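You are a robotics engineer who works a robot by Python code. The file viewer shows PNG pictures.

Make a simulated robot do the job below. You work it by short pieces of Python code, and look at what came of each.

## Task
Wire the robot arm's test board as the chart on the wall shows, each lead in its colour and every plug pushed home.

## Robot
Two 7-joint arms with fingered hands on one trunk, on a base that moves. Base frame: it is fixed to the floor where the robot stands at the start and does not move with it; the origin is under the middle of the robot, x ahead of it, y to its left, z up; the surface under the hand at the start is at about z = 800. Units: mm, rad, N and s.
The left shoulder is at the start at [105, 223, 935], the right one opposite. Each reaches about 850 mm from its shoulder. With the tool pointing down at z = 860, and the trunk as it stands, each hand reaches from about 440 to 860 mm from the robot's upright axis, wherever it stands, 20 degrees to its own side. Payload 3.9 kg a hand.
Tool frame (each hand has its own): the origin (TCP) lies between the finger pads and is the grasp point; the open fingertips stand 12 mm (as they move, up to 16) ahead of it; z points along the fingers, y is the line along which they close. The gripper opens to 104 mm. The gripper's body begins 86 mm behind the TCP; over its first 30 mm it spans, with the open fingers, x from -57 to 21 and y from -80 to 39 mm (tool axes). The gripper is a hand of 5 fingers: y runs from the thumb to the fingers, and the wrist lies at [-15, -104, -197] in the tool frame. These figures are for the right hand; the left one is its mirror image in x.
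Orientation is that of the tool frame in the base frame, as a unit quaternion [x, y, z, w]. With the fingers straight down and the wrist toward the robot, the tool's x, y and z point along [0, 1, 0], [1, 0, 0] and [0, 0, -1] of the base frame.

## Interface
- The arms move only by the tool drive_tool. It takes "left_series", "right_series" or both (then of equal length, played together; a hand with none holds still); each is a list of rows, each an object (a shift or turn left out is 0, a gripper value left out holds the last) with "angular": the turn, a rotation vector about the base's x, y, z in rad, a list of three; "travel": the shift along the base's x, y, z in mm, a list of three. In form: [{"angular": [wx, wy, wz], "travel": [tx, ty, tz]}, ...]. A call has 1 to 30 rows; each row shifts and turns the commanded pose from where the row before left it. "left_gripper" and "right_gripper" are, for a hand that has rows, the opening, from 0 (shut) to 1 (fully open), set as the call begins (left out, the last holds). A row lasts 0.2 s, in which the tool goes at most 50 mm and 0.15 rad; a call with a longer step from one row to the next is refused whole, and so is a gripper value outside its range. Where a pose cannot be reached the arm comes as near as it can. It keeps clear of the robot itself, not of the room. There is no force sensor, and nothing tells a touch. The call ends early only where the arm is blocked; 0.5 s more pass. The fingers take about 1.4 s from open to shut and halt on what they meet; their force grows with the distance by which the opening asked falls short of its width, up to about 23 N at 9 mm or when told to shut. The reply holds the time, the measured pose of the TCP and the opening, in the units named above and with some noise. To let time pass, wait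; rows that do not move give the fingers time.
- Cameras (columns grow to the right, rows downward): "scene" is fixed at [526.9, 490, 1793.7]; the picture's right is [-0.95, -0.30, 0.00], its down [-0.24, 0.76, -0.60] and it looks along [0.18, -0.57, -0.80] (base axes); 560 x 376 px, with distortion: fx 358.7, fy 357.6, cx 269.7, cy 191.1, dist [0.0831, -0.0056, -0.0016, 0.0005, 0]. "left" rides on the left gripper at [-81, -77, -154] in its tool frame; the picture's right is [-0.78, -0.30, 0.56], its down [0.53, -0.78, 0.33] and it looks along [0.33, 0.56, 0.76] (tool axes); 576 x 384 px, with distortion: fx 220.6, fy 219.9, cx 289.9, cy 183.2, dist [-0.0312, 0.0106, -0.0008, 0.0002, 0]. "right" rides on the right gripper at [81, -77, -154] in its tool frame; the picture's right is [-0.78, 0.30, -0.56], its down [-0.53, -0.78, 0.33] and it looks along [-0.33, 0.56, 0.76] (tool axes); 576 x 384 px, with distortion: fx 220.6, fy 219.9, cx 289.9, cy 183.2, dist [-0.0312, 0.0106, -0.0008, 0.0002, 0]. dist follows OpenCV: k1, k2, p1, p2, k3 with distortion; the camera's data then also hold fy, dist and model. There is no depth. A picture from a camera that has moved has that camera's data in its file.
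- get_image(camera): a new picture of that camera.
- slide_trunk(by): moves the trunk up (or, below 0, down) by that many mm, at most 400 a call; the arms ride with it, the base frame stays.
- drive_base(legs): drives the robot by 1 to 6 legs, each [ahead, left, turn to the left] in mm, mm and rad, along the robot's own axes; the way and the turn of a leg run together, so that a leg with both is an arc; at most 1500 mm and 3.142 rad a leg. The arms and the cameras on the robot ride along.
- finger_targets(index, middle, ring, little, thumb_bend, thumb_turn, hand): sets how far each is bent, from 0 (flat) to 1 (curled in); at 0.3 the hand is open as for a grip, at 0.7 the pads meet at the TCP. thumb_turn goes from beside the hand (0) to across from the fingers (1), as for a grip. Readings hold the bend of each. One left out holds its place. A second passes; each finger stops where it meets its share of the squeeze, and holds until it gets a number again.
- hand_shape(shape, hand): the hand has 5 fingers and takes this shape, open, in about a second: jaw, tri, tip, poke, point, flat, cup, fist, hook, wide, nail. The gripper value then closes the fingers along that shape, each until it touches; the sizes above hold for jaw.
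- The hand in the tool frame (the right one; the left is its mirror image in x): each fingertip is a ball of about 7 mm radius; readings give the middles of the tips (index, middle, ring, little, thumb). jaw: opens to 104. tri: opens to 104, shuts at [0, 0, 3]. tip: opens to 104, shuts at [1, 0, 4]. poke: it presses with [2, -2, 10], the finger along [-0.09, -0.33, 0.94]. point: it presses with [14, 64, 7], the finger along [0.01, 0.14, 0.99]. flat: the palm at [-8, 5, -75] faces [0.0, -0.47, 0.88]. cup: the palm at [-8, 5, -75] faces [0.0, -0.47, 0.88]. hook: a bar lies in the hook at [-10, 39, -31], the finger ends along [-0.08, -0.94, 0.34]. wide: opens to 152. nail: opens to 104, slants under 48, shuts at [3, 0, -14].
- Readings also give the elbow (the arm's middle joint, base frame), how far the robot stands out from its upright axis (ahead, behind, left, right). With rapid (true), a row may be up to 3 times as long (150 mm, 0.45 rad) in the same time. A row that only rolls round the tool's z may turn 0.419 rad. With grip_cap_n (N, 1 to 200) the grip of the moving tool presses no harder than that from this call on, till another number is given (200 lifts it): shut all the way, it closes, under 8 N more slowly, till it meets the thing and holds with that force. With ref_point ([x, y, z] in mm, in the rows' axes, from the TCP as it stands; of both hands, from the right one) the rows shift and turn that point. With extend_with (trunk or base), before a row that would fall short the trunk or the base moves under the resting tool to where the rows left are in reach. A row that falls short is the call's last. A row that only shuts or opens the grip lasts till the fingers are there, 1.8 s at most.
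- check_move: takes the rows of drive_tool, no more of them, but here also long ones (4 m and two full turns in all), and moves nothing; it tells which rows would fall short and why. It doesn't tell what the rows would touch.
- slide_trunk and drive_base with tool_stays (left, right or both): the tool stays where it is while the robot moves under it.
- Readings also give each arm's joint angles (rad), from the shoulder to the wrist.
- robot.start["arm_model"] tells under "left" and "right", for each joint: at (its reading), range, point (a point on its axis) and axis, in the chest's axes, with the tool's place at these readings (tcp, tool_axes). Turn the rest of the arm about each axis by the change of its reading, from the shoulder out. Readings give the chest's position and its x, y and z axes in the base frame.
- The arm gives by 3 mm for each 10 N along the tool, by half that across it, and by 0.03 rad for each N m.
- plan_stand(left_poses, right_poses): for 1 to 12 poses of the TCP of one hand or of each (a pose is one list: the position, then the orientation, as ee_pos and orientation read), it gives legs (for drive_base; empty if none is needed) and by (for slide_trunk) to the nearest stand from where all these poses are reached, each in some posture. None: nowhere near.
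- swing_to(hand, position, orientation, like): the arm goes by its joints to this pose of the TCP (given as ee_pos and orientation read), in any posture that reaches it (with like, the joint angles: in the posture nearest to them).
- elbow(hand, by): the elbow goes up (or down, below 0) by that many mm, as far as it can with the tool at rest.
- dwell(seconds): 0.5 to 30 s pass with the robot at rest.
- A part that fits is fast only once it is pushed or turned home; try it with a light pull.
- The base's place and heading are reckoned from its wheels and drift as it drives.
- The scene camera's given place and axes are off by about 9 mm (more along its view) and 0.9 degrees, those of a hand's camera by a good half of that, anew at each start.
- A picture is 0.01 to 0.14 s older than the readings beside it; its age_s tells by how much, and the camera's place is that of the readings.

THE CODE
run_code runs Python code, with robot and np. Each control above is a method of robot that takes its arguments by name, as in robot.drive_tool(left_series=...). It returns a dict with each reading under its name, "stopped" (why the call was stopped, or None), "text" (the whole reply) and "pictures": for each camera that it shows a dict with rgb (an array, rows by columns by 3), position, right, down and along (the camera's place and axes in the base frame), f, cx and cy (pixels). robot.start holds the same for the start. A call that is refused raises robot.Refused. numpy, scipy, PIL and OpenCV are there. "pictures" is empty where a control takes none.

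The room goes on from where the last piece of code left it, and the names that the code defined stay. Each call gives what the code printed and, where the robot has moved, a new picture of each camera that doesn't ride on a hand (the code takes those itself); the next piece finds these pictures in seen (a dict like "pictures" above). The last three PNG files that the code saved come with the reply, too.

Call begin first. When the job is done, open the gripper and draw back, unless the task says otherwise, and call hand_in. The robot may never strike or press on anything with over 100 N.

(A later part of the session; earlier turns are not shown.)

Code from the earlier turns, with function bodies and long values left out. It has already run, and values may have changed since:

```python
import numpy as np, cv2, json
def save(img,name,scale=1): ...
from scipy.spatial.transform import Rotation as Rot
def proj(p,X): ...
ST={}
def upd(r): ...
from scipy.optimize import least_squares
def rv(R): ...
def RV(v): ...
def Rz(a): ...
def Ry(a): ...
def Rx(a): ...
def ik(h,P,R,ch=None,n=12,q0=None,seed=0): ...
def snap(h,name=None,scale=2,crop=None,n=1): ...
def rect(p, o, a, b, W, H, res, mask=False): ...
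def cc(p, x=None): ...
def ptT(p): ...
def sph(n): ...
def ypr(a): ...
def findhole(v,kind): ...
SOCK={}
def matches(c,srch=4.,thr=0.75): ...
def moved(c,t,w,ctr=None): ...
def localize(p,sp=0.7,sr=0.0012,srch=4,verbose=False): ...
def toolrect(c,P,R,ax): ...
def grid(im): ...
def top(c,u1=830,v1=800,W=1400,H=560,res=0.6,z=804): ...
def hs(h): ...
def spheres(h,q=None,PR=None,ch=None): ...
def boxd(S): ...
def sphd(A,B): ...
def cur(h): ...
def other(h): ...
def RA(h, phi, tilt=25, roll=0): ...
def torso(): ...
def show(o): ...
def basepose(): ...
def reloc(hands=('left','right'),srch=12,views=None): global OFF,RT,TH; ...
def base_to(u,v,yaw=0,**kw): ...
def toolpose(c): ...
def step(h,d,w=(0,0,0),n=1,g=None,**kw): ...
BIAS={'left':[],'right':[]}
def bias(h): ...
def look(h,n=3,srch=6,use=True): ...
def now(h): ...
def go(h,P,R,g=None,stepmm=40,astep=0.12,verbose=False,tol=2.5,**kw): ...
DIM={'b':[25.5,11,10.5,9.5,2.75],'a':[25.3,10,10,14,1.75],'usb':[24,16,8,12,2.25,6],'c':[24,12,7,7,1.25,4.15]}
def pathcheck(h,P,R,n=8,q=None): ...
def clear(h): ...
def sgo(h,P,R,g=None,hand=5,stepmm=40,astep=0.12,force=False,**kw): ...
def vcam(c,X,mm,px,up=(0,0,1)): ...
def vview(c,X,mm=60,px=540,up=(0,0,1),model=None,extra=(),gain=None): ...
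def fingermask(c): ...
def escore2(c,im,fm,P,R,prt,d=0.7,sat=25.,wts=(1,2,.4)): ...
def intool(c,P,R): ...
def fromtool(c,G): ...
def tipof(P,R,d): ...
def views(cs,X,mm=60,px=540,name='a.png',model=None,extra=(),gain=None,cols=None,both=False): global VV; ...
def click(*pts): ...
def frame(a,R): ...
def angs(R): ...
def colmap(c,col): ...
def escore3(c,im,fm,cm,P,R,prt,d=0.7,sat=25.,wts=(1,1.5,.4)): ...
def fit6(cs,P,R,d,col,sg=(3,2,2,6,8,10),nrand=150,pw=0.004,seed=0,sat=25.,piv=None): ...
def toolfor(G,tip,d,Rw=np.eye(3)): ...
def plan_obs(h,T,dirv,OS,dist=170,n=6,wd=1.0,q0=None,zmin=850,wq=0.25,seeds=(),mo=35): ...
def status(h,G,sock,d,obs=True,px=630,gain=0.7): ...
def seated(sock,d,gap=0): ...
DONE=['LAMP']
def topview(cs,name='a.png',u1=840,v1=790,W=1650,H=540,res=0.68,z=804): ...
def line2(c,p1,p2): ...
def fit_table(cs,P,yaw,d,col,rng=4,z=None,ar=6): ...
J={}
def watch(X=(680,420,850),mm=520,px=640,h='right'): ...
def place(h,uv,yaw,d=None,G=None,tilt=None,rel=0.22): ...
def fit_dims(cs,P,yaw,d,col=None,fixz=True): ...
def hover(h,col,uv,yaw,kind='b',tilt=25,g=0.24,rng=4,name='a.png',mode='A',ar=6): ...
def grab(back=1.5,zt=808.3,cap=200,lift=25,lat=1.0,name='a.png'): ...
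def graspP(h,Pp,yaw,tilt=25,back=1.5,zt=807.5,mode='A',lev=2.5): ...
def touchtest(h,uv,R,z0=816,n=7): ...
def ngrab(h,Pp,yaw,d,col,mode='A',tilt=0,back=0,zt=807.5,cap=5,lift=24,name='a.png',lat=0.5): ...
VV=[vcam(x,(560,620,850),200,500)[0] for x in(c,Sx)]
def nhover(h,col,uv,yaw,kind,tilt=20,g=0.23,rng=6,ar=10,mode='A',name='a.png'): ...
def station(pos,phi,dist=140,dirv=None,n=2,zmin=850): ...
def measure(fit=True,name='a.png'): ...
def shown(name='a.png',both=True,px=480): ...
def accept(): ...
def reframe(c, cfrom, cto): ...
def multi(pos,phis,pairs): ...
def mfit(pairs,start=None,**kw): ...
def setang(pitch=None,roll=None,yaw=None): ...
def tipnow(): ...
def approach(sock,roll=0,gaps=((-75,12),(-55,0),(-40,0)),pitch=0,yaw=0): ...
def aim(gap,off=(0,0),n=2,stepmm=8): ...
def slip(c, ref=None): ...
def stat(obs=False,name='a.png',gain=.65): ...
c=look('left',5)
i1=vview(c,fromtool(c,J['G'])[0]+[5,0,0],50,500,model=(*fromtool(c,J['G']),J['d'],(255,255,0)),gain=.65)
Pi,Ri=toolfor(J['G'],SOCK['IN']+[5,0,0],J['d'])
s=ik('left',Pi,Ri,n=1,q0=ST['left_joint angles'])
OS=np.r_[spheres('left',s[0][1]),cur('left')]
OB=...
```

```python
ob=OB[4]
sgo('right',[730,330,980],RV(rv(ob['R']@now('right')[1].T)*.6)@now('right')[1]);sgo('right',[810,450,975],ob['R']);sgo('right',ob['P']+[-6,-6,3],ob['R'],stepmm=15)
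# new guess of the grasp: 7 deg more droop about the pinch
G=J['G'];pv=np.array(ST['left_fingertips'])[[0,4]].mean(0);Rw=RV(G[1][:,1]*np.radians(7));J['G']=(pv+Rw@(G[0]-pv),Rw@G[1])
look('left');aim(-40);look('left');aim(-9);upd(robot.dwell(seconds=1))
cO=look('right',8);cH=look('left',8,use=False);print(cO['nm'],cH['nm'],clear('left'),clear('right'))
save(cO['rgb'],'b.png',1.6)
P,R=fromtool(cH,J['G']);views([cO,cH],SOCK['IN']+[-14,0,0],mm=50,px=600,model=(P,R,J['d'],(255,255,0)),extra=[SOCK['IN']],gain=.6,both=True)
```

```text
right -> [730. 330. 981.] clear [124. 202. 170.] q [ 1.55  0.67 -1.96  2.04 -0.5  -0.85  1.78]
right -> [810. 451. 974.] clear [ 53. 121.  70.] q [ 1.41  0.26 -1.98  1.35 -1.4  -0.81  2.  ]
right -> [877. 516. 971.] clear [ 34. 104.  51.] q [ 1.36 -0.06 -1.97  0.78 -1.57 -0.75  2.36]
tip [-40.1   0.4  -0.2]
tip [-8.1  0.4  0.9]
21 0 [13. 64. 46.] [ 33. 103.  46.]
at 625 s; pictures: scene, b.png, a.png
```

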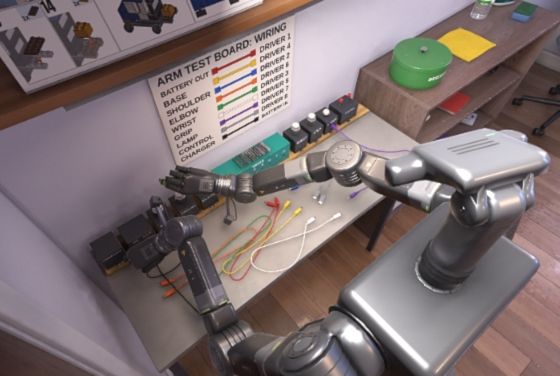

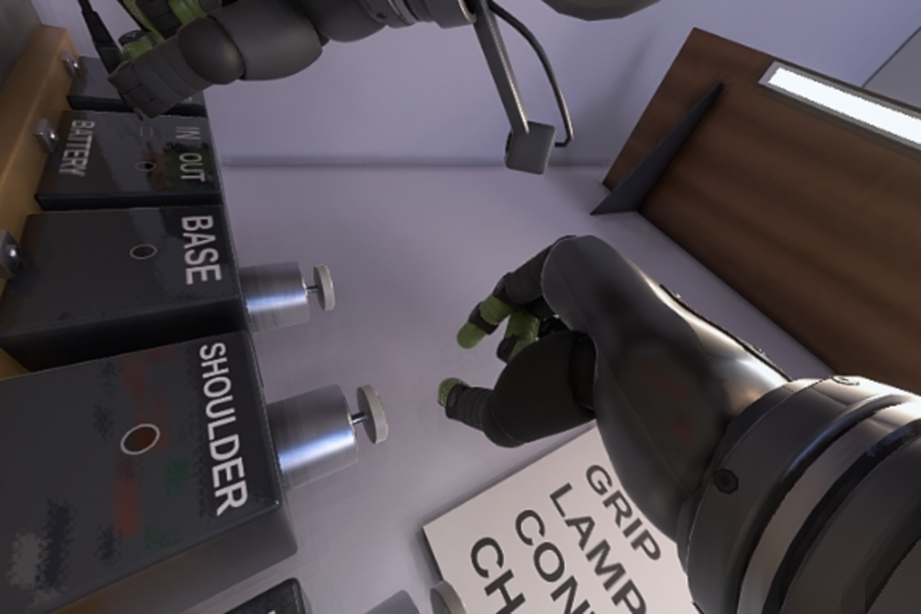

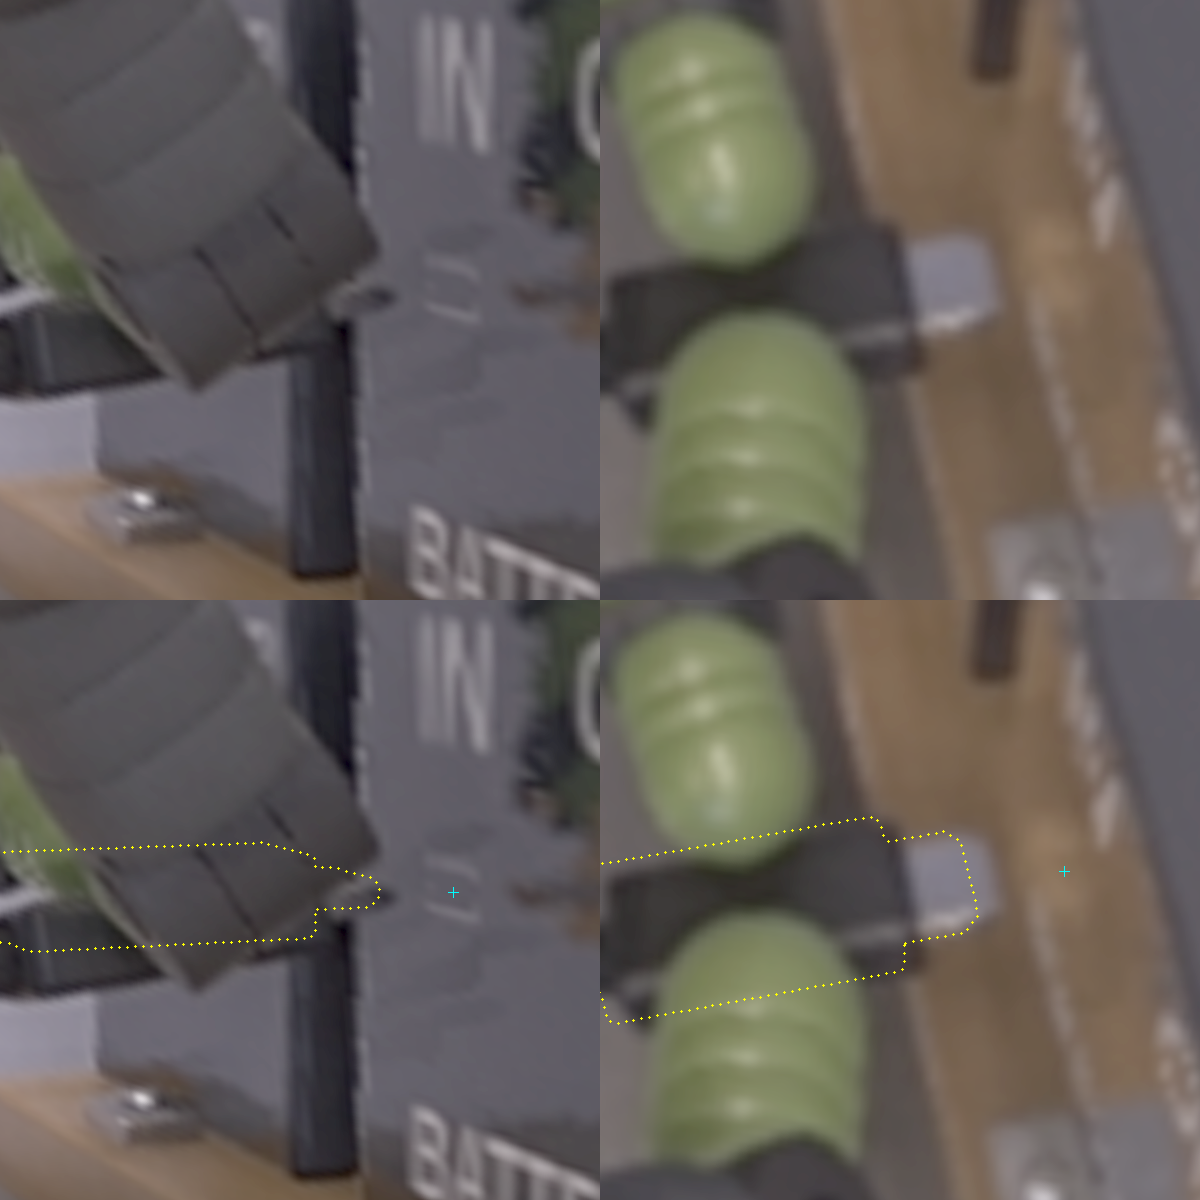

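```python
def pnp(P,R,obs,sg=(3,3,3,6,10,3)):
    # obs: (view index, model point, pixel) or (view index, (model point a, model point b), pixel) for a pixel on that edge
    sg=np.array(sg,float)
    def ps(x): return P+R@x[:3],R@ypr(x[3:])
    def f(x):
        p,r=ps(x);out=[]
        for k,m,uv in obs:
            uv=np.array(uv,float)%views.px;m=np.array(m,float);q=proj(VV[k],m@r.T+p)
            if m.ndim==1: out+=list((q[0]-uv)/3)
            else: e=q[1]-q[0];e/=np.linalg.norm(e);out.append((e[0]*(uv-q[0])[1]-e[1]*(uv-q[0])[0])/3)
        return np.r_[out,x/sg]
    o=least_squares(f,np.zeros(6));print('pnp',o.x.round(1),'res px',(o.fun[:-6]*3).round());return ps(o.x)
J.update(cO=cO,cH=cH)
Pf,Rf=fit6([cO,cH],P+[1.5,0,-2.3],R@Ry(-7),J['d'],None,sg=(1.5,1,1,3,4,2),sat=12.)
J.update(Pf=Pf,Rf=Rf);print(tipof(Pf,Rf,J['d'])-SOCK['IN'],angs(Rf))
views([cO,cH],SOCK['IN']+[-16,0,0],mm=50,px=700,model=(Pf,Rf,J['d'],(255,255,0)),extra=[SOCK['IN']],gain=.6)
```

```text
fit6 d [ 0.   0.7 -0.7 -0.4  0.3 -1.8] scores [0.474 0.474 0.474]
[-6.588  0.949  0.113] [-0.3 -6.4 -1.9]
at 625 s; pictures: a.png
```

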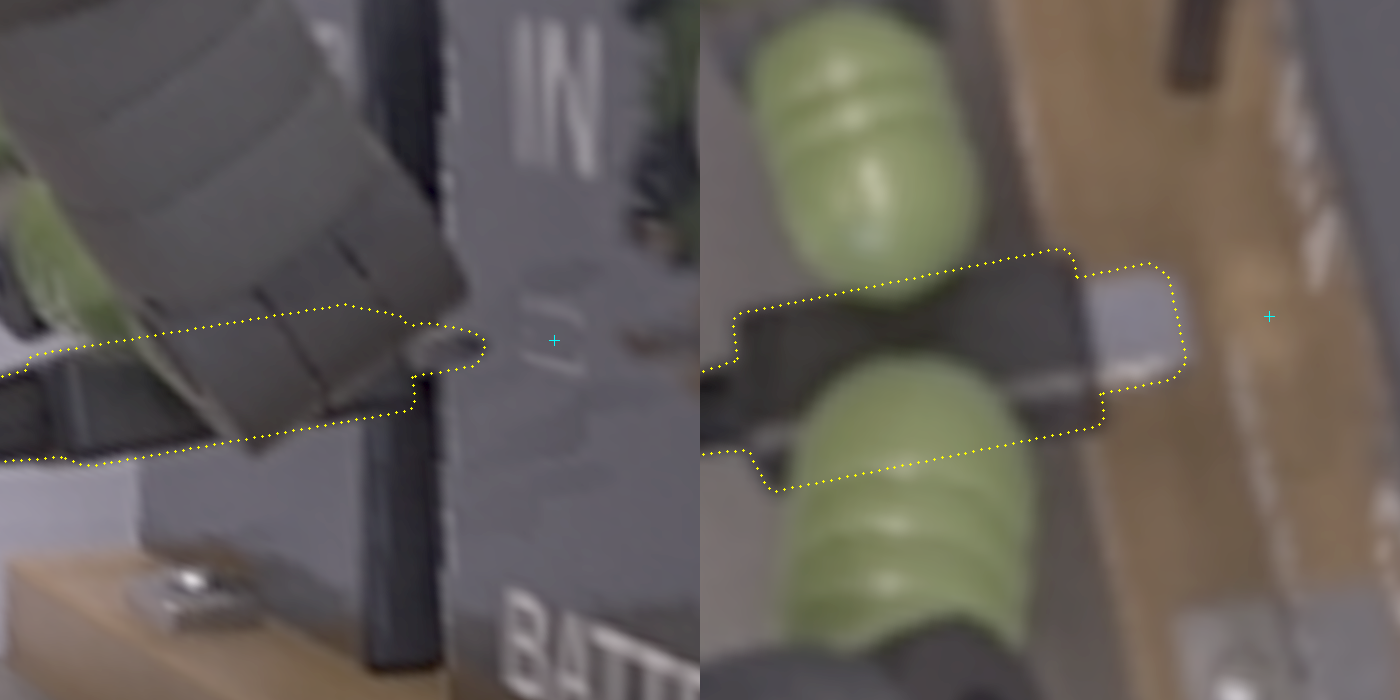

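```python
setang(roll=-.7);accept()
print('tips in plug frame',((cH['Pt']+cH['tips'][[0,4]]@cH['Rt'].T-J['Pf'])@J['Rf']).round(1))
def remeasure(sg=(1.2,1,1,2,3,1),sat=12.,name='a.png',px=600,n=8,mm=50):
    h=J['h'];cO=look(other(h),n);cH=look(h,n,use=False);P,R=fromtool(cH,J['G']);s=SOCK[J['sock']]
    Pf,Rf=fit6([cO,cH],P,R,J['d'],J['col'],sg=sg,sat=sat,nrand=60)
    J.update(cO=cO,cH=cH,Pf=Pf,Rf=Rf);print('matches',cO['nm'],cH['nm'],'tip-sock',(tipof(Pf,Rf,J['d'])-s).round(2),angs(Rf),'w',ST[h+'_width'])
    views([cO,cH],s+[-14,0,0],mm=mm,px=px,model=(Pf,Rf,J['d'],(255,255,0) if J['col'] not in('white','yellow','grey') else (255,0,255)),extra=[s],gain=.6,name=name)
aim(-8);aim(-3.5,stepmm=2);upd(robot.dwell(seconds=.5));remeasure()
```

```text
tips in plug frame [[  0.   11.6   8. ]
 [ -3.  -11.7   8.4]]
tip [-7.2  0.4  0.7]
tip [-3.8  1.1 -0.1]
fit6 d [ 0.  -0.3  0.8 -0.6 -0.5 -0.7] scores [0.48 0.48 0.48]
matches 23 0 tip-sock [-3.88  0.44  0.8 ] [-0.3 -0.8 -0.6] w 5.3
at 628 s; pictures: scene, a.png
```

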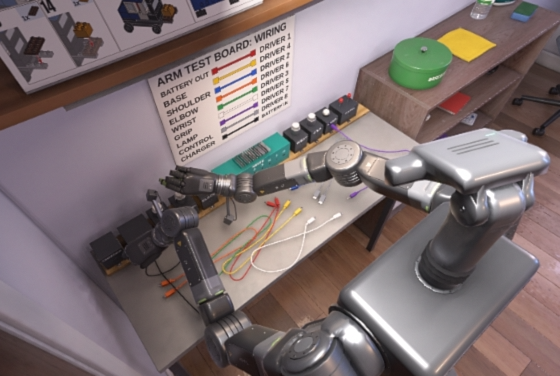

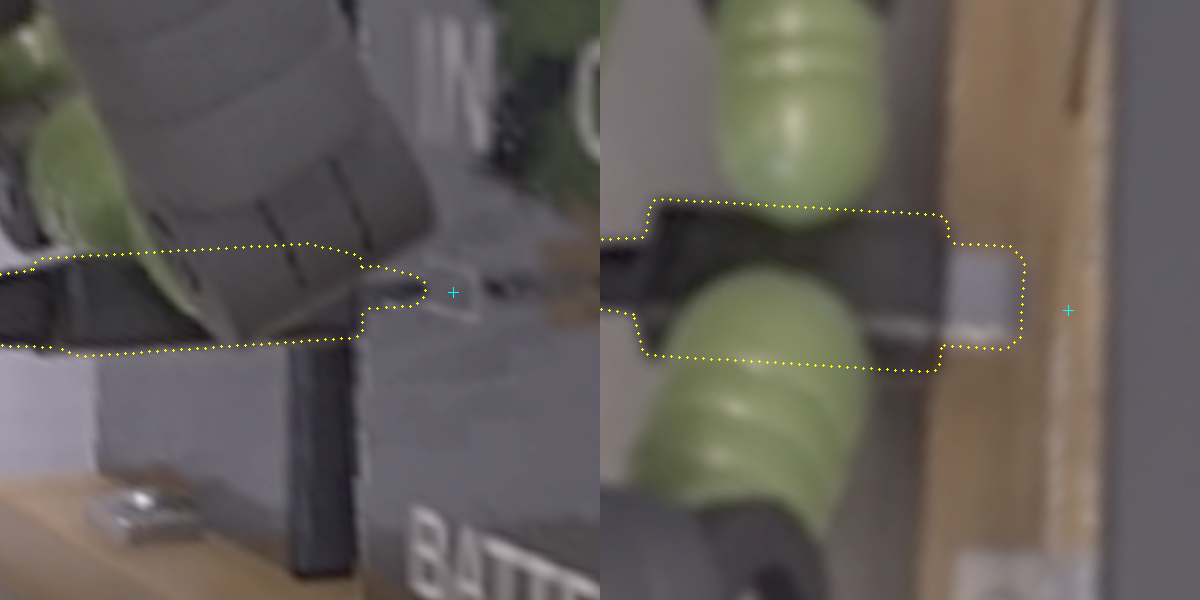

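```python
accept()
step('left',[2,0,-.5],n=2);print(tipnow()-SOCK['IN']);step('left',[4.5,0,0],n=5);remeasure(sg=(2,1,1,2,4,1))
```

```text
[-2.628 -0.147  1.598]
fit6 d [-0.5 -0.3 -0.6  1.2  1.1 -0.2] scores [0.458 0.458 0.458]
matches 23 0 tip-sock [ 1.03 -0.27  0.51] [ 0.7  0.3 -0.9] w 5.4
at 630 s; pictures: scene, a.png
```

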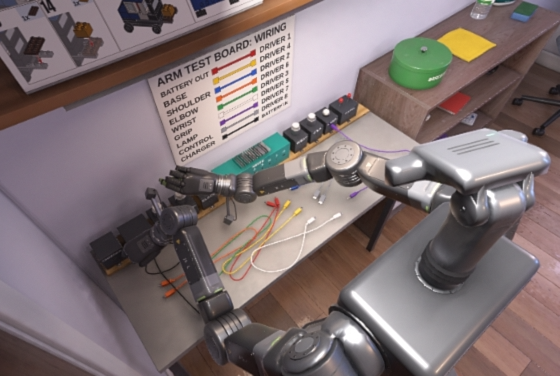

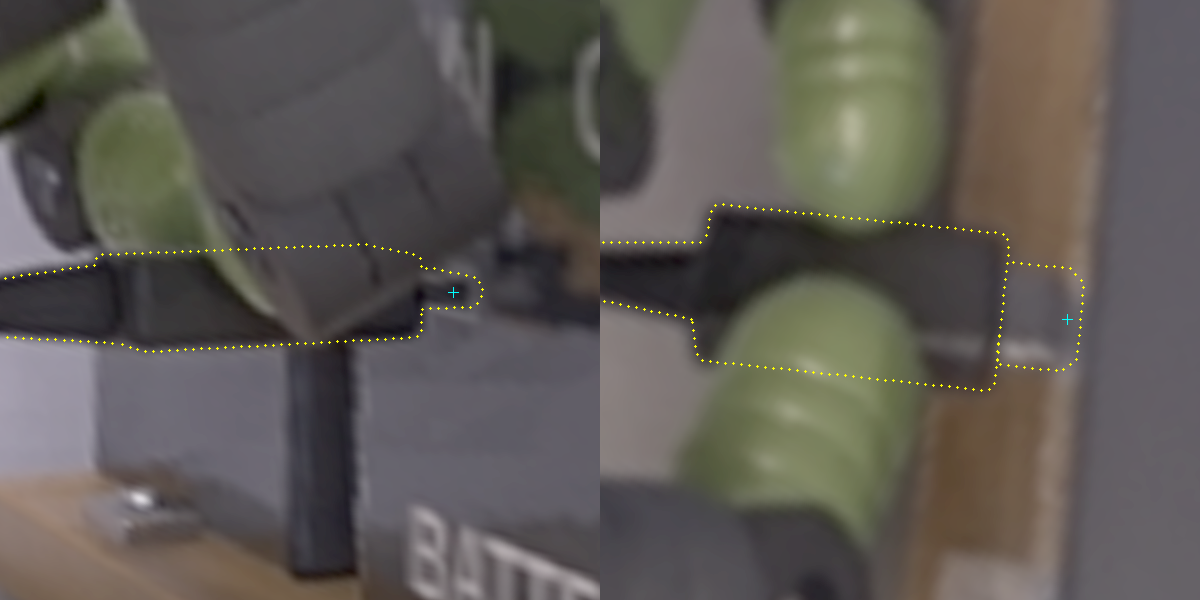

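```python
accept()
step('left',[2.5,0,-.6],n=3);remeasure(sg=(2,1,1,2,4,1))
```

```text
fit6 d [-0.3  0.4 -0.8  0.7 -0.3 -0.1] scores [0.442 0.442 0.442]
matches 23 0 tip-sock [2.26 0.98 0.26] [ 1.5  0.1 -0.8] w 5.3
at 631 s; pictures: scene, a.png
```

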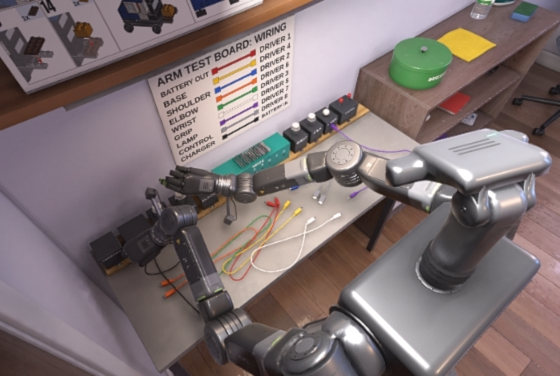

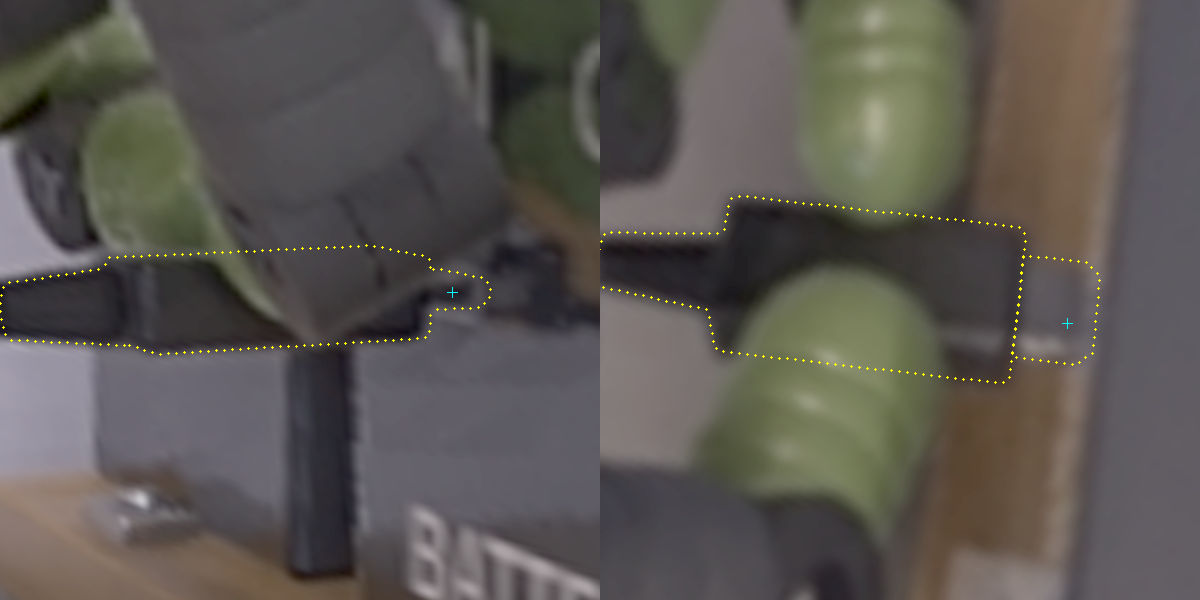

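```python
accept();prev=J['cO']
step('left',[2.5,-.4,0],n=3);remeasure(sg=(2,1,1,2,4,1));print(ST['left_fingertips'][0],ST['left_fingertips'][4])
```

```text
fit6 d [-0.4 -0.  -0.1 -0.  -1.2 -0.2] scores [0.445 0.445 0.445]
matches 23 0 tip-sock [ 2.21  1.15 -0.02] [ 1.6 -1.2 -1.1] w 5.3
[-4.1, 9.2, -12.5] [-3.2, -12.4, -14.8]
at 632 s; pictures: scene, a.png
```

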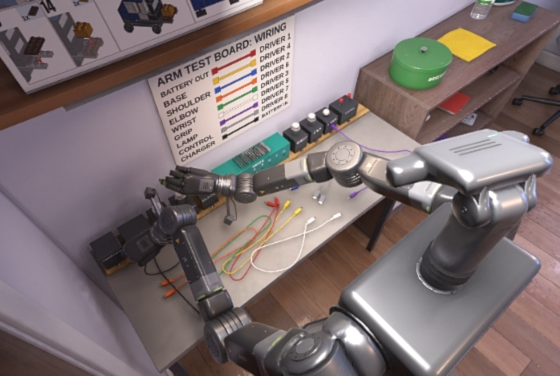

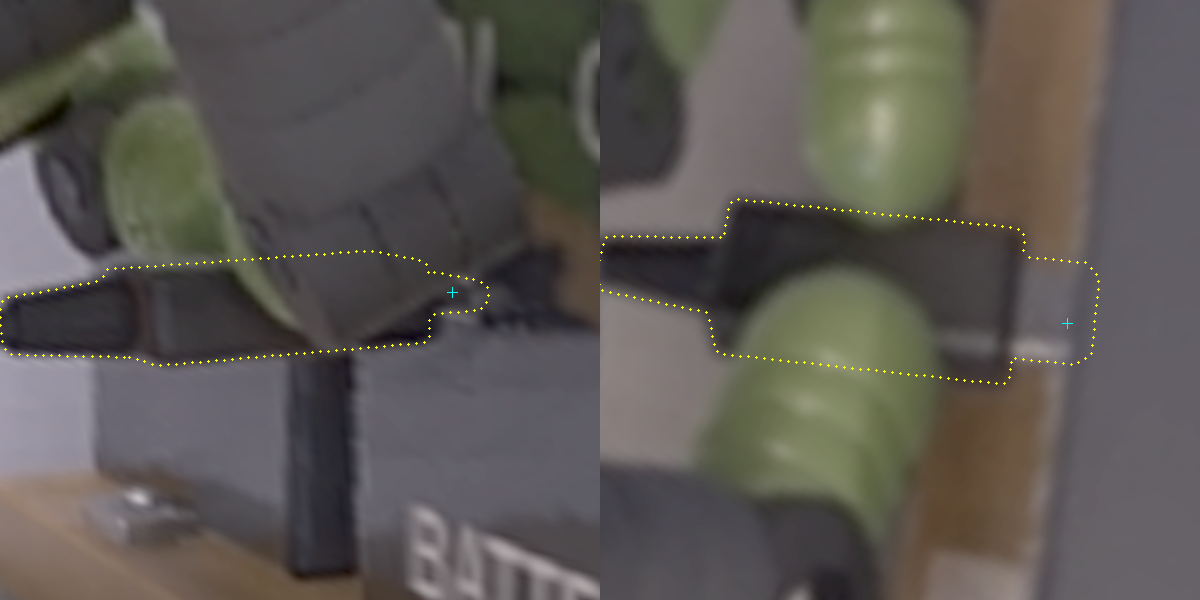

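```python
step('left',[3,0,.4],n=4);remeasure(sg=(3,1,1,2,4,1));print(tipnow()-SOCK['IN'],ST['left_fingertips'][0],ST['left_fingertips'][4])
```

```text
fit6 d [-1.9  0.1 -0.6  0.1 -1.8  0.1] scores [0.402 0.402 0.362]
matches 23 0 tip-sock [ 4.77  1.48 -0.65] [ 1.8 -1.7 -0.8] w 5.3
[ 6.667  1.438 -0.637] [-4.1, 9.2, -12.5] [-3.2, -12.4, -14.8]
at 634 s; pictures: scene, a.png
```

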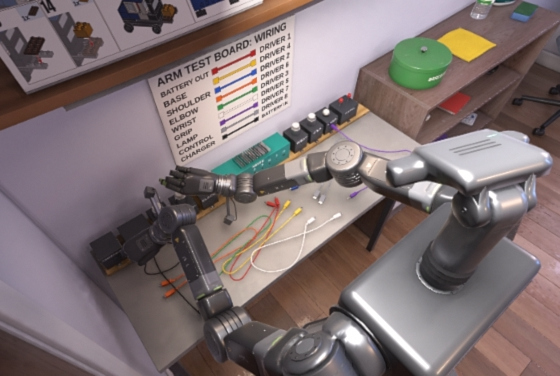

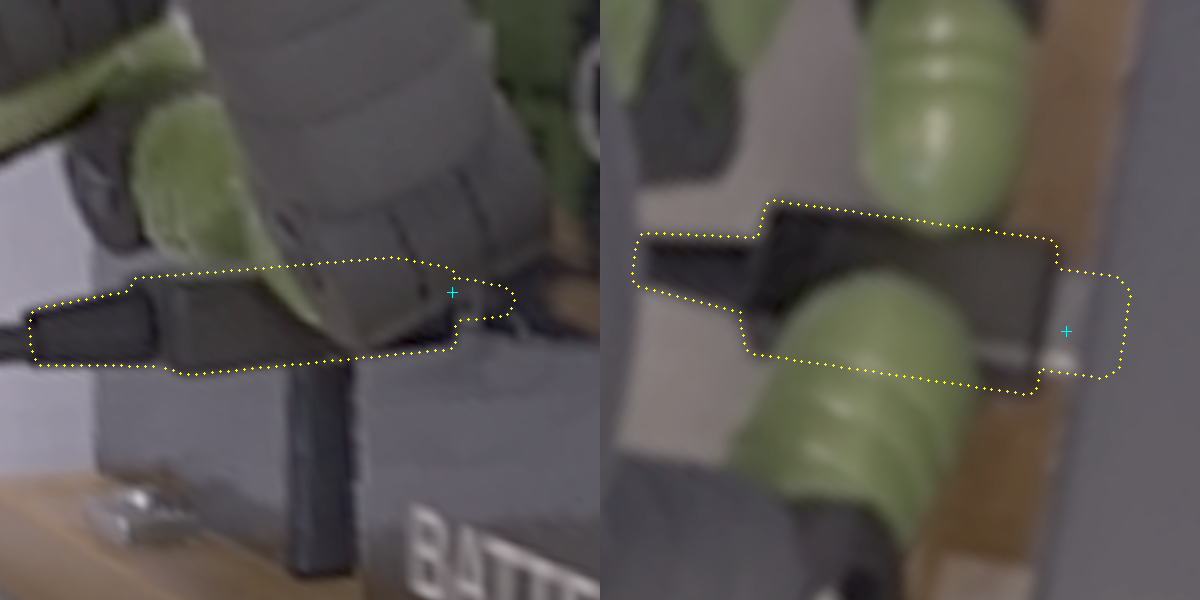

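```python
accept();step('left',[3,-.3,.8],n=4);remeasure(sg=(3,1,1,2,4,1));print(tipnow()-SOCK['IN'],ST['left_fingertips'][0],ST['left_fingertips'][4])
```

```text
fit6 d [-0.5  0.1  0.1  0.6  3.  -0.1] scores [0.371 0.371 0.371]
matches 22 0 tip-sock [ 6.48  1.42 -0.79] [ 2.3  1.3 -0.9] w 5.3
[7.026 1.175 0.108] [-4.1, 9.2, -12.5] [-3.2, -12.4, -14.8]
at 635 s; pictures: scene, a.png
```

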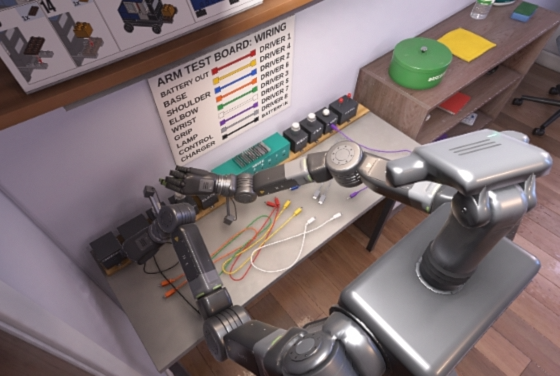

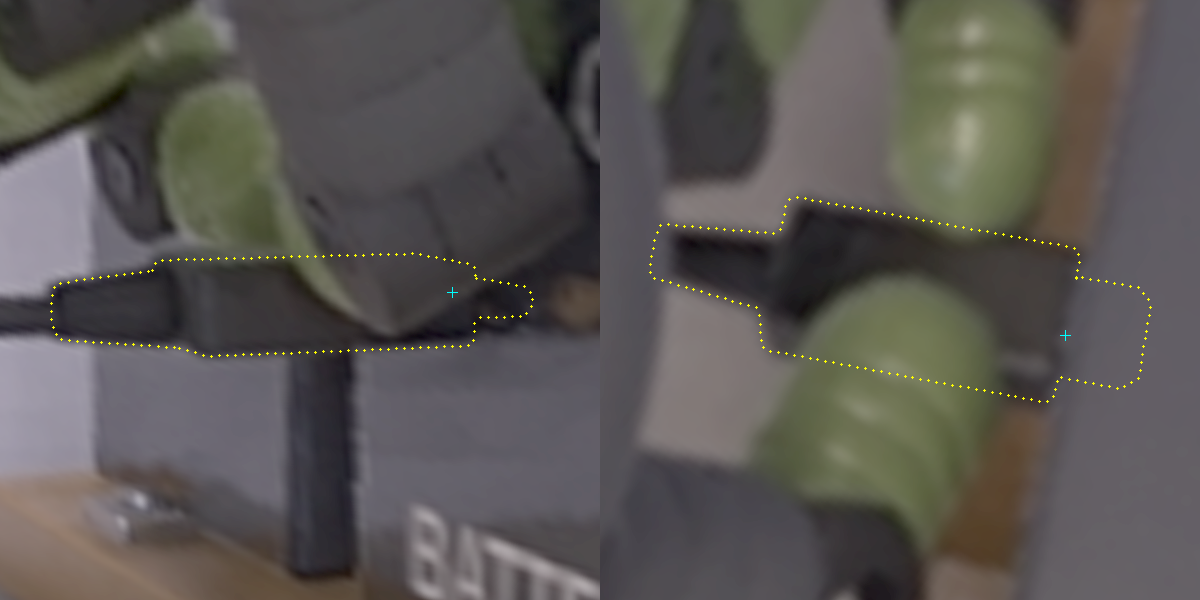

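```python
def release(g=0.2,ease=3.5,up=22):
    h=J['h'];step(h,[-ease,0,0],n=2);step(h,[0,0,0],g=g);upd(robot.dwell(seconds=.5));step(h,[-6,0,up],n=4)
def inspect(sock=None,d=None,h=None,obs=True,move=True,name='a.png',px=480):
    sock=sock or J['sock'];d=d or J['d'];h=h or J['h']
    if move: step(h,[-22,28 if h=='left' else -28,14],n=2)
    cs=([look(other(h),6,use=False)] if obs else [])+[look(h,6,use=False)];print([c['nm'] for c in cs])
    views(cs,SOCK[sock]+[-14,0,0],mm=50,px=px,model=(seated(sock,d),np.eye(3),d,(255,255,0) if J['col'] not in('white','yellow','grey') else (255,0,255)),gain=.6 if J['col']=='black' else .8,both=True,cols=4 if obs else 2,name=name);return cs
step('left',[1.2,0,0],n=2);release(0.22,4.5);cs=inspect(px=420)
```

```text
[28, 0]
at 640 s; pictures: scene, a.png
```

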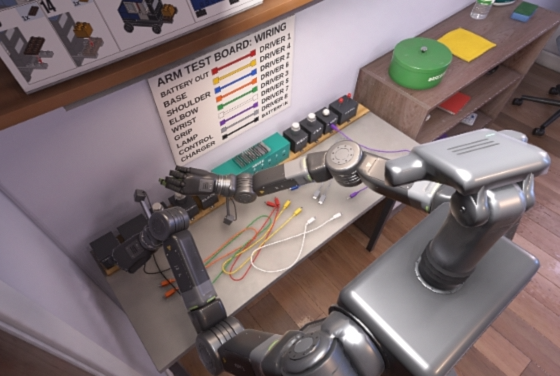

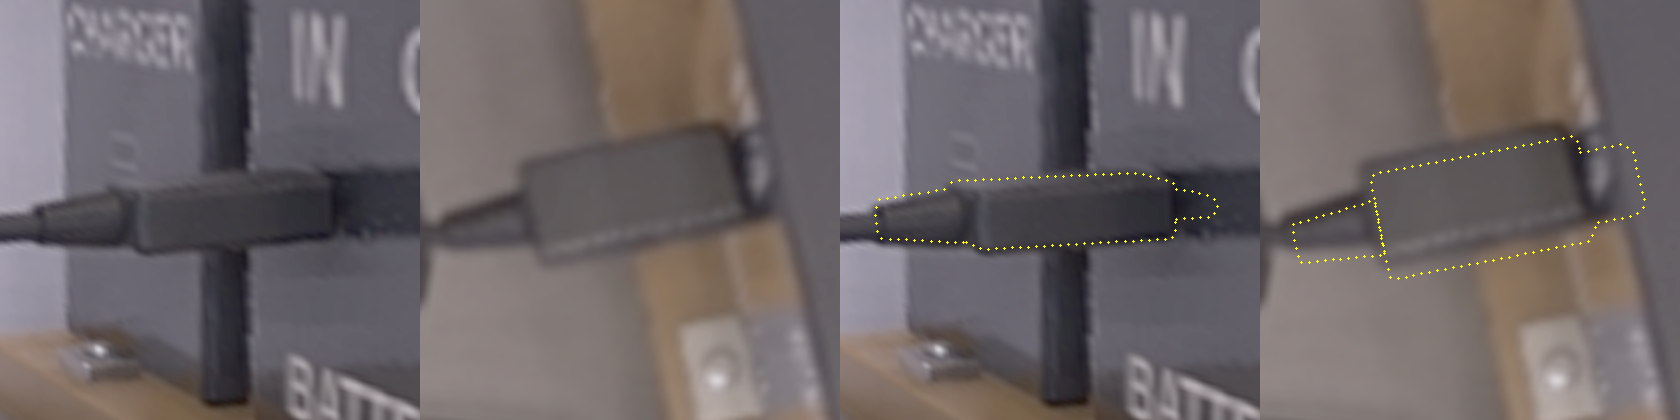

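```python
DONE.append('IN');OBSR=(now('right'),ST['right_joint angles'])
sgo('left',[700,690,900],RA('left',-15,22),stepmm=20);c=look('left')
p0,R0_=now('right');sgo('right',p0+[-25,-70,5],R0_)
P,R=np.array([510,632,880.]),RA('left',0,20);print(pathcheck('left',P,R))
Sx=cc(snap('scene'));topview([Sx,c],name='a.png',W=800);
```

```text
left -> [702. 690. 899.] clear [ 75.  53. 124.] q [ 0.44  0.38 -0.12  1.99 -0.19 -1.87  1.41]
right -> [850. 444. 976.] clear [ 40. 121. 163.] q [ 1.39  0.22 -1.94  1.15 -1.54 -0.76  2.2 ]
{'ik': np.float64(3.315824810812193), 'hand': np.float64(68.51361255482948), 'arm': np.float64(91.47181104970616), 'oth': np.float64(164.34832192995162), 'q': array([-0.02 , -0.246, -0.057,  2.513, -0.962, -1.87 ,  1.104])}
at 643 s; pictures: scene, a.png
```

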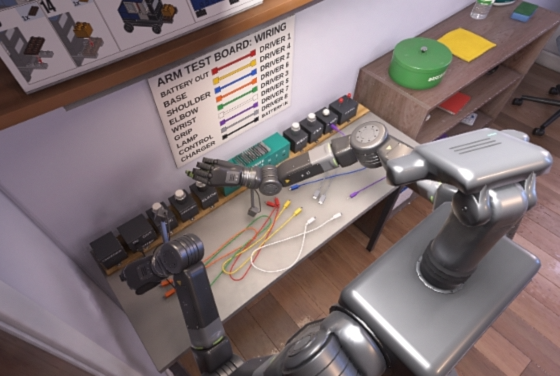

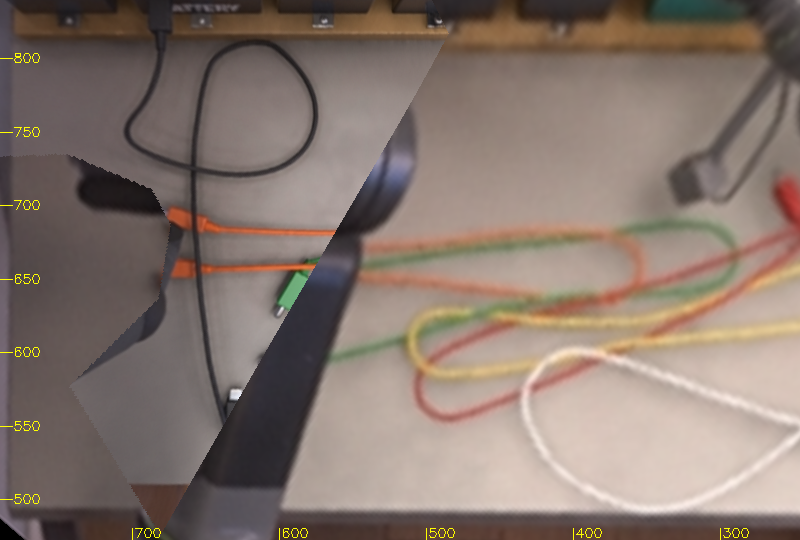

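```python
upd(robot.hand_shape(shape='tip',hand='left'))
sgo('right',[760,330,980],now('right')[1])
base_to(170,200);BIAS['left'].clear();BIAS['right'].clear()
sgo('left',[640,620,920],RA('left',-60,10),g=0.05);reloc()
sgo('left',[600,700,880],RA('left',-75,0));c=look('left');print(c['nm'],ptT(ST['left_elbow']))
save(topview([c],None,u1=760,v1=790,W=900,H=900,res=0.3),'a.png')
```

```text
right -> [760. 328. 981.] clear [ 60. 129. 242.] q [ 1.43  0.65 -2.    1.71 -1.53 -0.83  2.01]
left -> [639. 620. 922.] clear [113.  63. 326.] q [ 0.34  0.72  0.16  1.96  0.55 -1.64  0.65]
reloc [30, 116] shift [0.992 2.528] mrad -0.5 med 0.07
reloc [29, 114] shift [-0.025 -0.028] mrad -0.0 med 0.07
base [169.564 200.638  -0.13 ]
left -> [600. 700. 879.] clear [ 25.  18. 389.] q [ 0.09  0.84  0.33  1.86  0.72 -1.42  0.24]
15 [220.408 672.378 948.8  ]
at 651 s; pictures: scene, a.png
```

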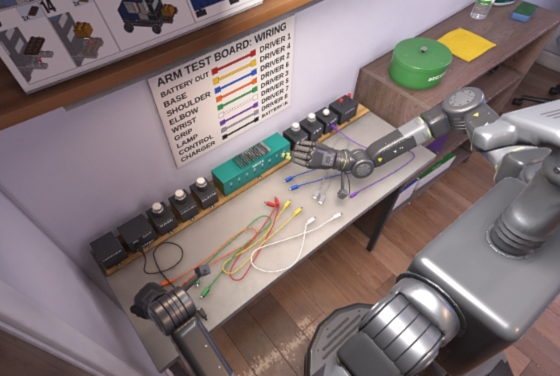

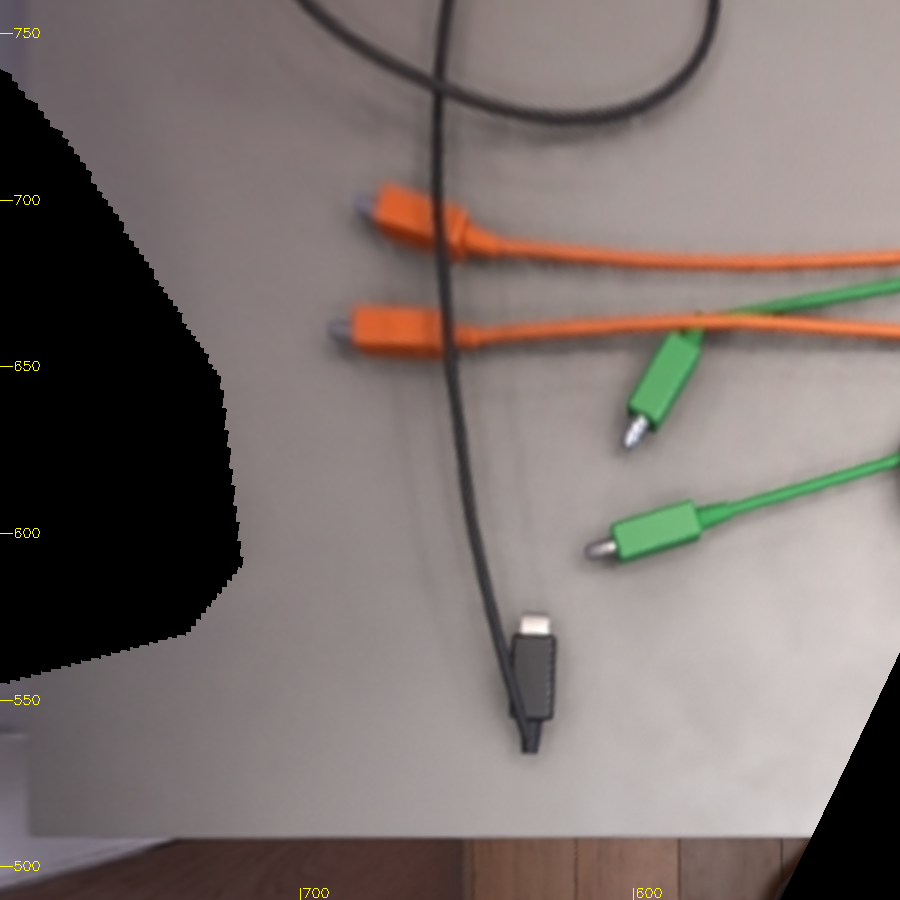

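```python
sgo('left',[610,632,870],RA('left',-60,-5))
base_to(170,130,tool_stays='left');BIAS['left'].clear();BIAS['right'].clear();reloc()
R=RA('left',-60,-5);t=R@np.array([0,0,3.3]);look('left')
go('left',np.array([612,632,840])-t,R);look('left');go('left',np.array([612,632,813])-t,R,stepmm=6,verbose=True)
go('left',np.array([600,680,813])-t,R,stepmm=8);go('left',np.array([575,735,813])-t,R,stepmm=8,verbose=True);print(clear('left'))
step('left',[0,-8,0]);step('left',[10,0,50],n=3)
sgo('left',[610,720,880],RA('left',-65,-5));c=look('left')
save(topview([c],None,u1=760,v1=790,W=700,H=700,res=0.39),'a.png')
```

```text
left -> [610. 632. 870.] clear [ 60.  68. 288.] q [ 0.24  0.73  0.04  2.01  0.34 -1.66  0.63]
reloc [16, 129] shift [1.256 1.294] mrad -0.9 med 0.06
base [172.223 135.969  -0.125]
left at [611.8 631.4 817.4] err [ 0.4  0.3 -1.1] [-0.3 -0.2 -0.2] q [0.119, 0.757, 0.136, 1.808, 0.367, -1.401, 0.534] elb [230. 583. 932.]
left at [575.7 734.4 817. ] err [-0.5  0.4 -0.7] [ 0.3  0.3 -0.3] q [-0.03, 0.859, 0.374, 1.637, 0.574, -1.227, 0.323] elb [196. 609. 953.]
[  7.  36. 463.]
left -> [609. 721. 878.] clear [ 38.  39. 445.] q [ 0.14  0.96  0.28  1.64  0.66 -1.34  0.28]
at 663 s; pictures: scene, a.png
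```

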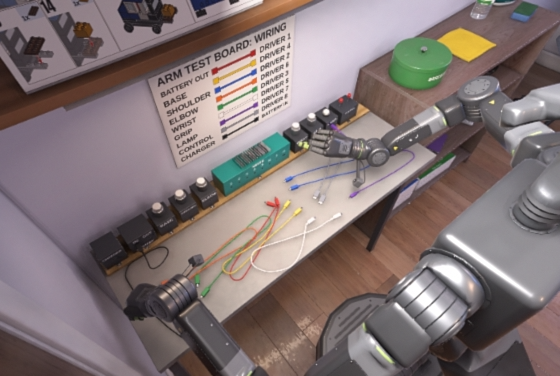

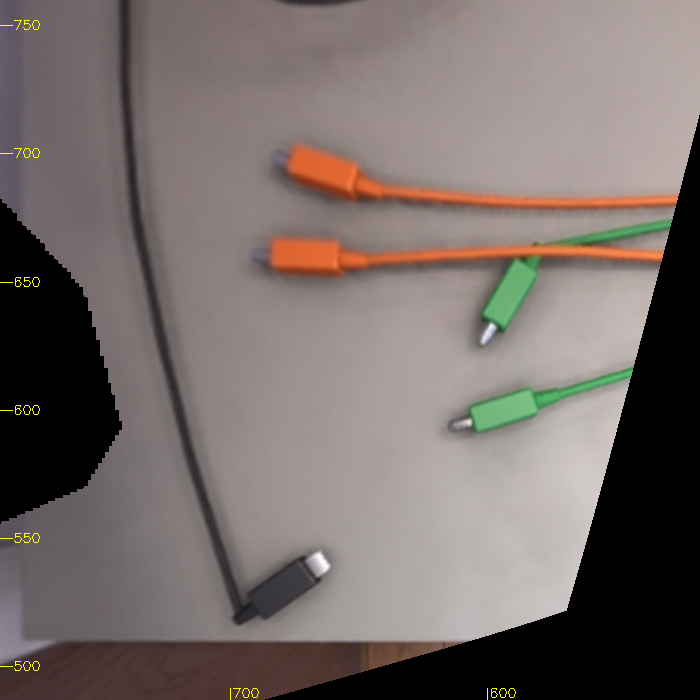

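```python
sgo('left',[590,680,900],RA('left',-55,10))
upd(robot.hand_shape(shape='nail',hand='left'));step('left',[0,0,0],g=0.23)
Pp,yaw=fit_table([c],[531,679],-55,DIM['c'],None,rng=4)
R=RA('left',yaw,15);P=Pp+[0,0,4]-R@[0,0,-14.8];sgo('left',P+[8,12,50],R);c1=look('left');sgo('left',P+[0,10,30],R);c2=look('left')
Pp,yaw=fit_table([c1,c2],Pp,yaw,DIM['c'],None,rng=3);print(c1['nm'],c2['nm'],bias('left'))
views([c1,c2],Pp,mm=80,px=400,model=(Pp,Rz(yaw),DIM['c'],(255,0,255)),gain=.7)
```

```text
left -> [590. 678. 902.] clear [ 47.  54. 448.] q [ 0.05  0.85  0.49  1.81  0.72 -1.45  0.5 ]
plug [531.  679.4] yaw -55.1 score 0.47
left -> [541. 688. 843.] clear [ 13.  43. 470.] q [-0.17  0.68  0.68  1.83  0.78 -1.3   0.36]
left -> [534. 686. 822.] clear [ 12.  44. 468.] q [-0.2   0.65  0.69  1.82  0.78 -1.26  0.32]
plug [531.5 678.8] yaw -54.2 score 0.48
10 4 [ 0.183 -0.618  0.707]
at 670 s; pictures: scene, a.png
```

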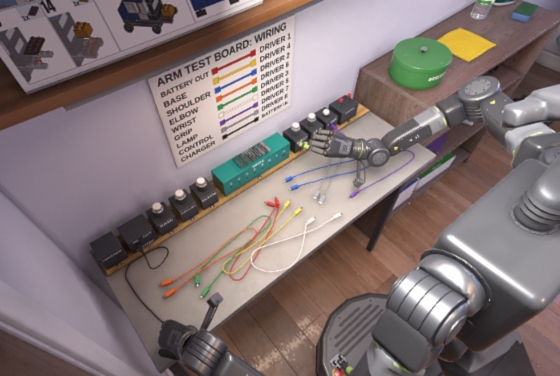

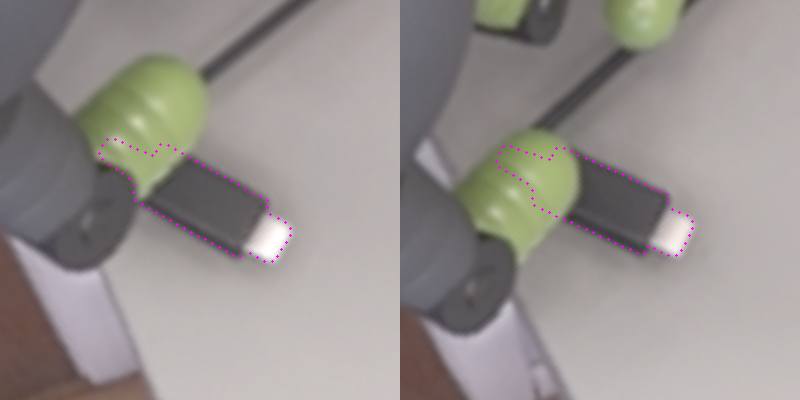

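```python
ngrab('left',Pp,yaw,DIM['c'],'black','A',tilt=15,back=2.5,zt=807.5)
step('left',[25,0,0],n=2,g=0,grip_cap_n=10);upd(robot.dwell(seconds=1));print(ST['left_width'])
```

```text
tips [[547.3, 691.4, 808.8], [514.7, 669.9, 809.1]]
width 10.1 [-3.5, 10.8, -13.9] [-2.7, -14.4, -15.9]
width 8.1 [-3.2, 11.1, -12.8] [-2.9, -14.9, -15.1]
8.1
at 677 s; pictures: scene, a.png
```

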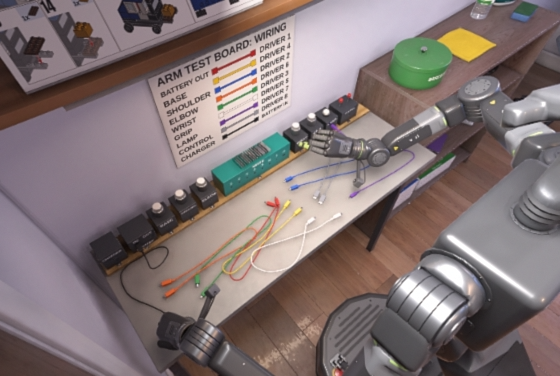

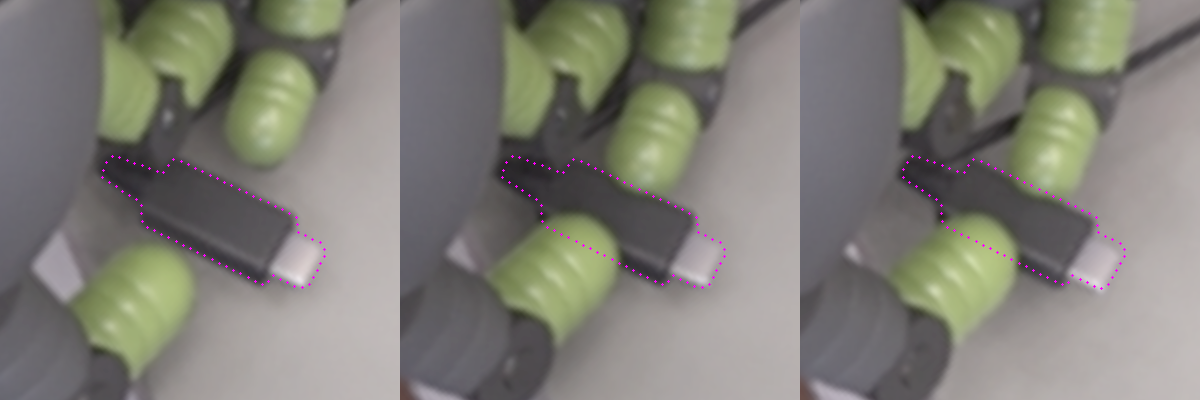

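```python
G=J['G'];d=J['d']
P,R=toolfor(G,[640,700,865],d,Rz(-30));sgo('left',P,R,stepmm=15,astep=.08)
P,R=toolfor(G,[735,730,860],d);sgo('left',P,R,stepmm=15,astep=.08)
sgo('right',[720,200,980],now('right')[1])
base_to(215,340,tool_stays='left');BIAS['left'].clear();BIAS['right'].clear();reloc();print(clear('left'),ptT(ST['left_elbow']),ST['left_joint angles'])
Pi,Ri=toolfor(J['G'],SOCK['CHG']+[7,0,0],J['d']);s=ik('left',Pi,Ri,n=1,q0=ST['left_joint angles']);print(s,boxd(spheres('left',s[0][1])).min(0).round())
OS=np.r_[spheres('left',s[0][1]),cur('left')]
OB=plan_obs('right',SOCK['CHG']+[-5,0,0],[-.3,-.94,.12],OS,dist=220,wd=2.5,n=2,zmin=838,wq=.1,mo=30,seeds=[[0.95,0.25,-0.93,0.99,-0.02,0.4,0.09],OBSR[1]])
for o in OB[:3]: show(o)
```

```text
left -> [623. 711. 855.] clear [ 42.  67. 462.] q [ 0.2   0.67  0.42  1.66  0.33 -1.41  0.8 ]
left -> [715. 731. 849.] clear [ 39. 125. 412.] q [ 0.68  0.54  0.14  1.19 -0.18 -1.47  1.26]
right -> [721. 200. 981.] clear [ 60. 126. 346.] q [ 1.38  0.48 -1.94  1.68 -1.35 -0.81  1.8 ]
reloc [11, 50] shift [-1.112 -3.942] mrad 2.7 med 0.07
reloc [11, 51] shift [0.006 0.021] mrad -0.2 med 0.07
base [210.483 333.402  -0.211]
[ 38.  73. 165.] [387.082 646.147 886.3  ] [0.476, 0.284, -0.047, 1.747, -0.379, -1.887, 1.45]
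[(np.float64(0.3747969195402805), array([ 0.75 ,  0.195, -0.022,  1.241, -0.461, -1.632,  1.468]), array([457.413, 619.281, 929.46 ]))] [ 25.  11. 251. 317.   5. 532.  88.  53.  33.  83. 903. 989. 313. 222. 821.]
cost 3.3 D 277 env 43 oth 30 q [ 1.07 -0.21 -1.14  0.59  0.38  0.59 -0.45] P [868. 560. 985.] cam [729. 479. 882.] uv [60. 60.]
cost 4.5 D 293 env 43 oth 30 q [ 1.25 -0.13 -1.65  0.7   1.04  0.58 -0.66] P [863. 559. 979.] cam [726. 464. 887.] uv [104.  73.]
cost 5.1 D 294 env 45 oth 44 q [ 1.34 -0.1  -1.93  0.79 -1.57 -0.77  2.29] P [863. 541. 984.] cam [717. 466. 886.] uv [59. 59.]
at 689 s; pictures: scene
```

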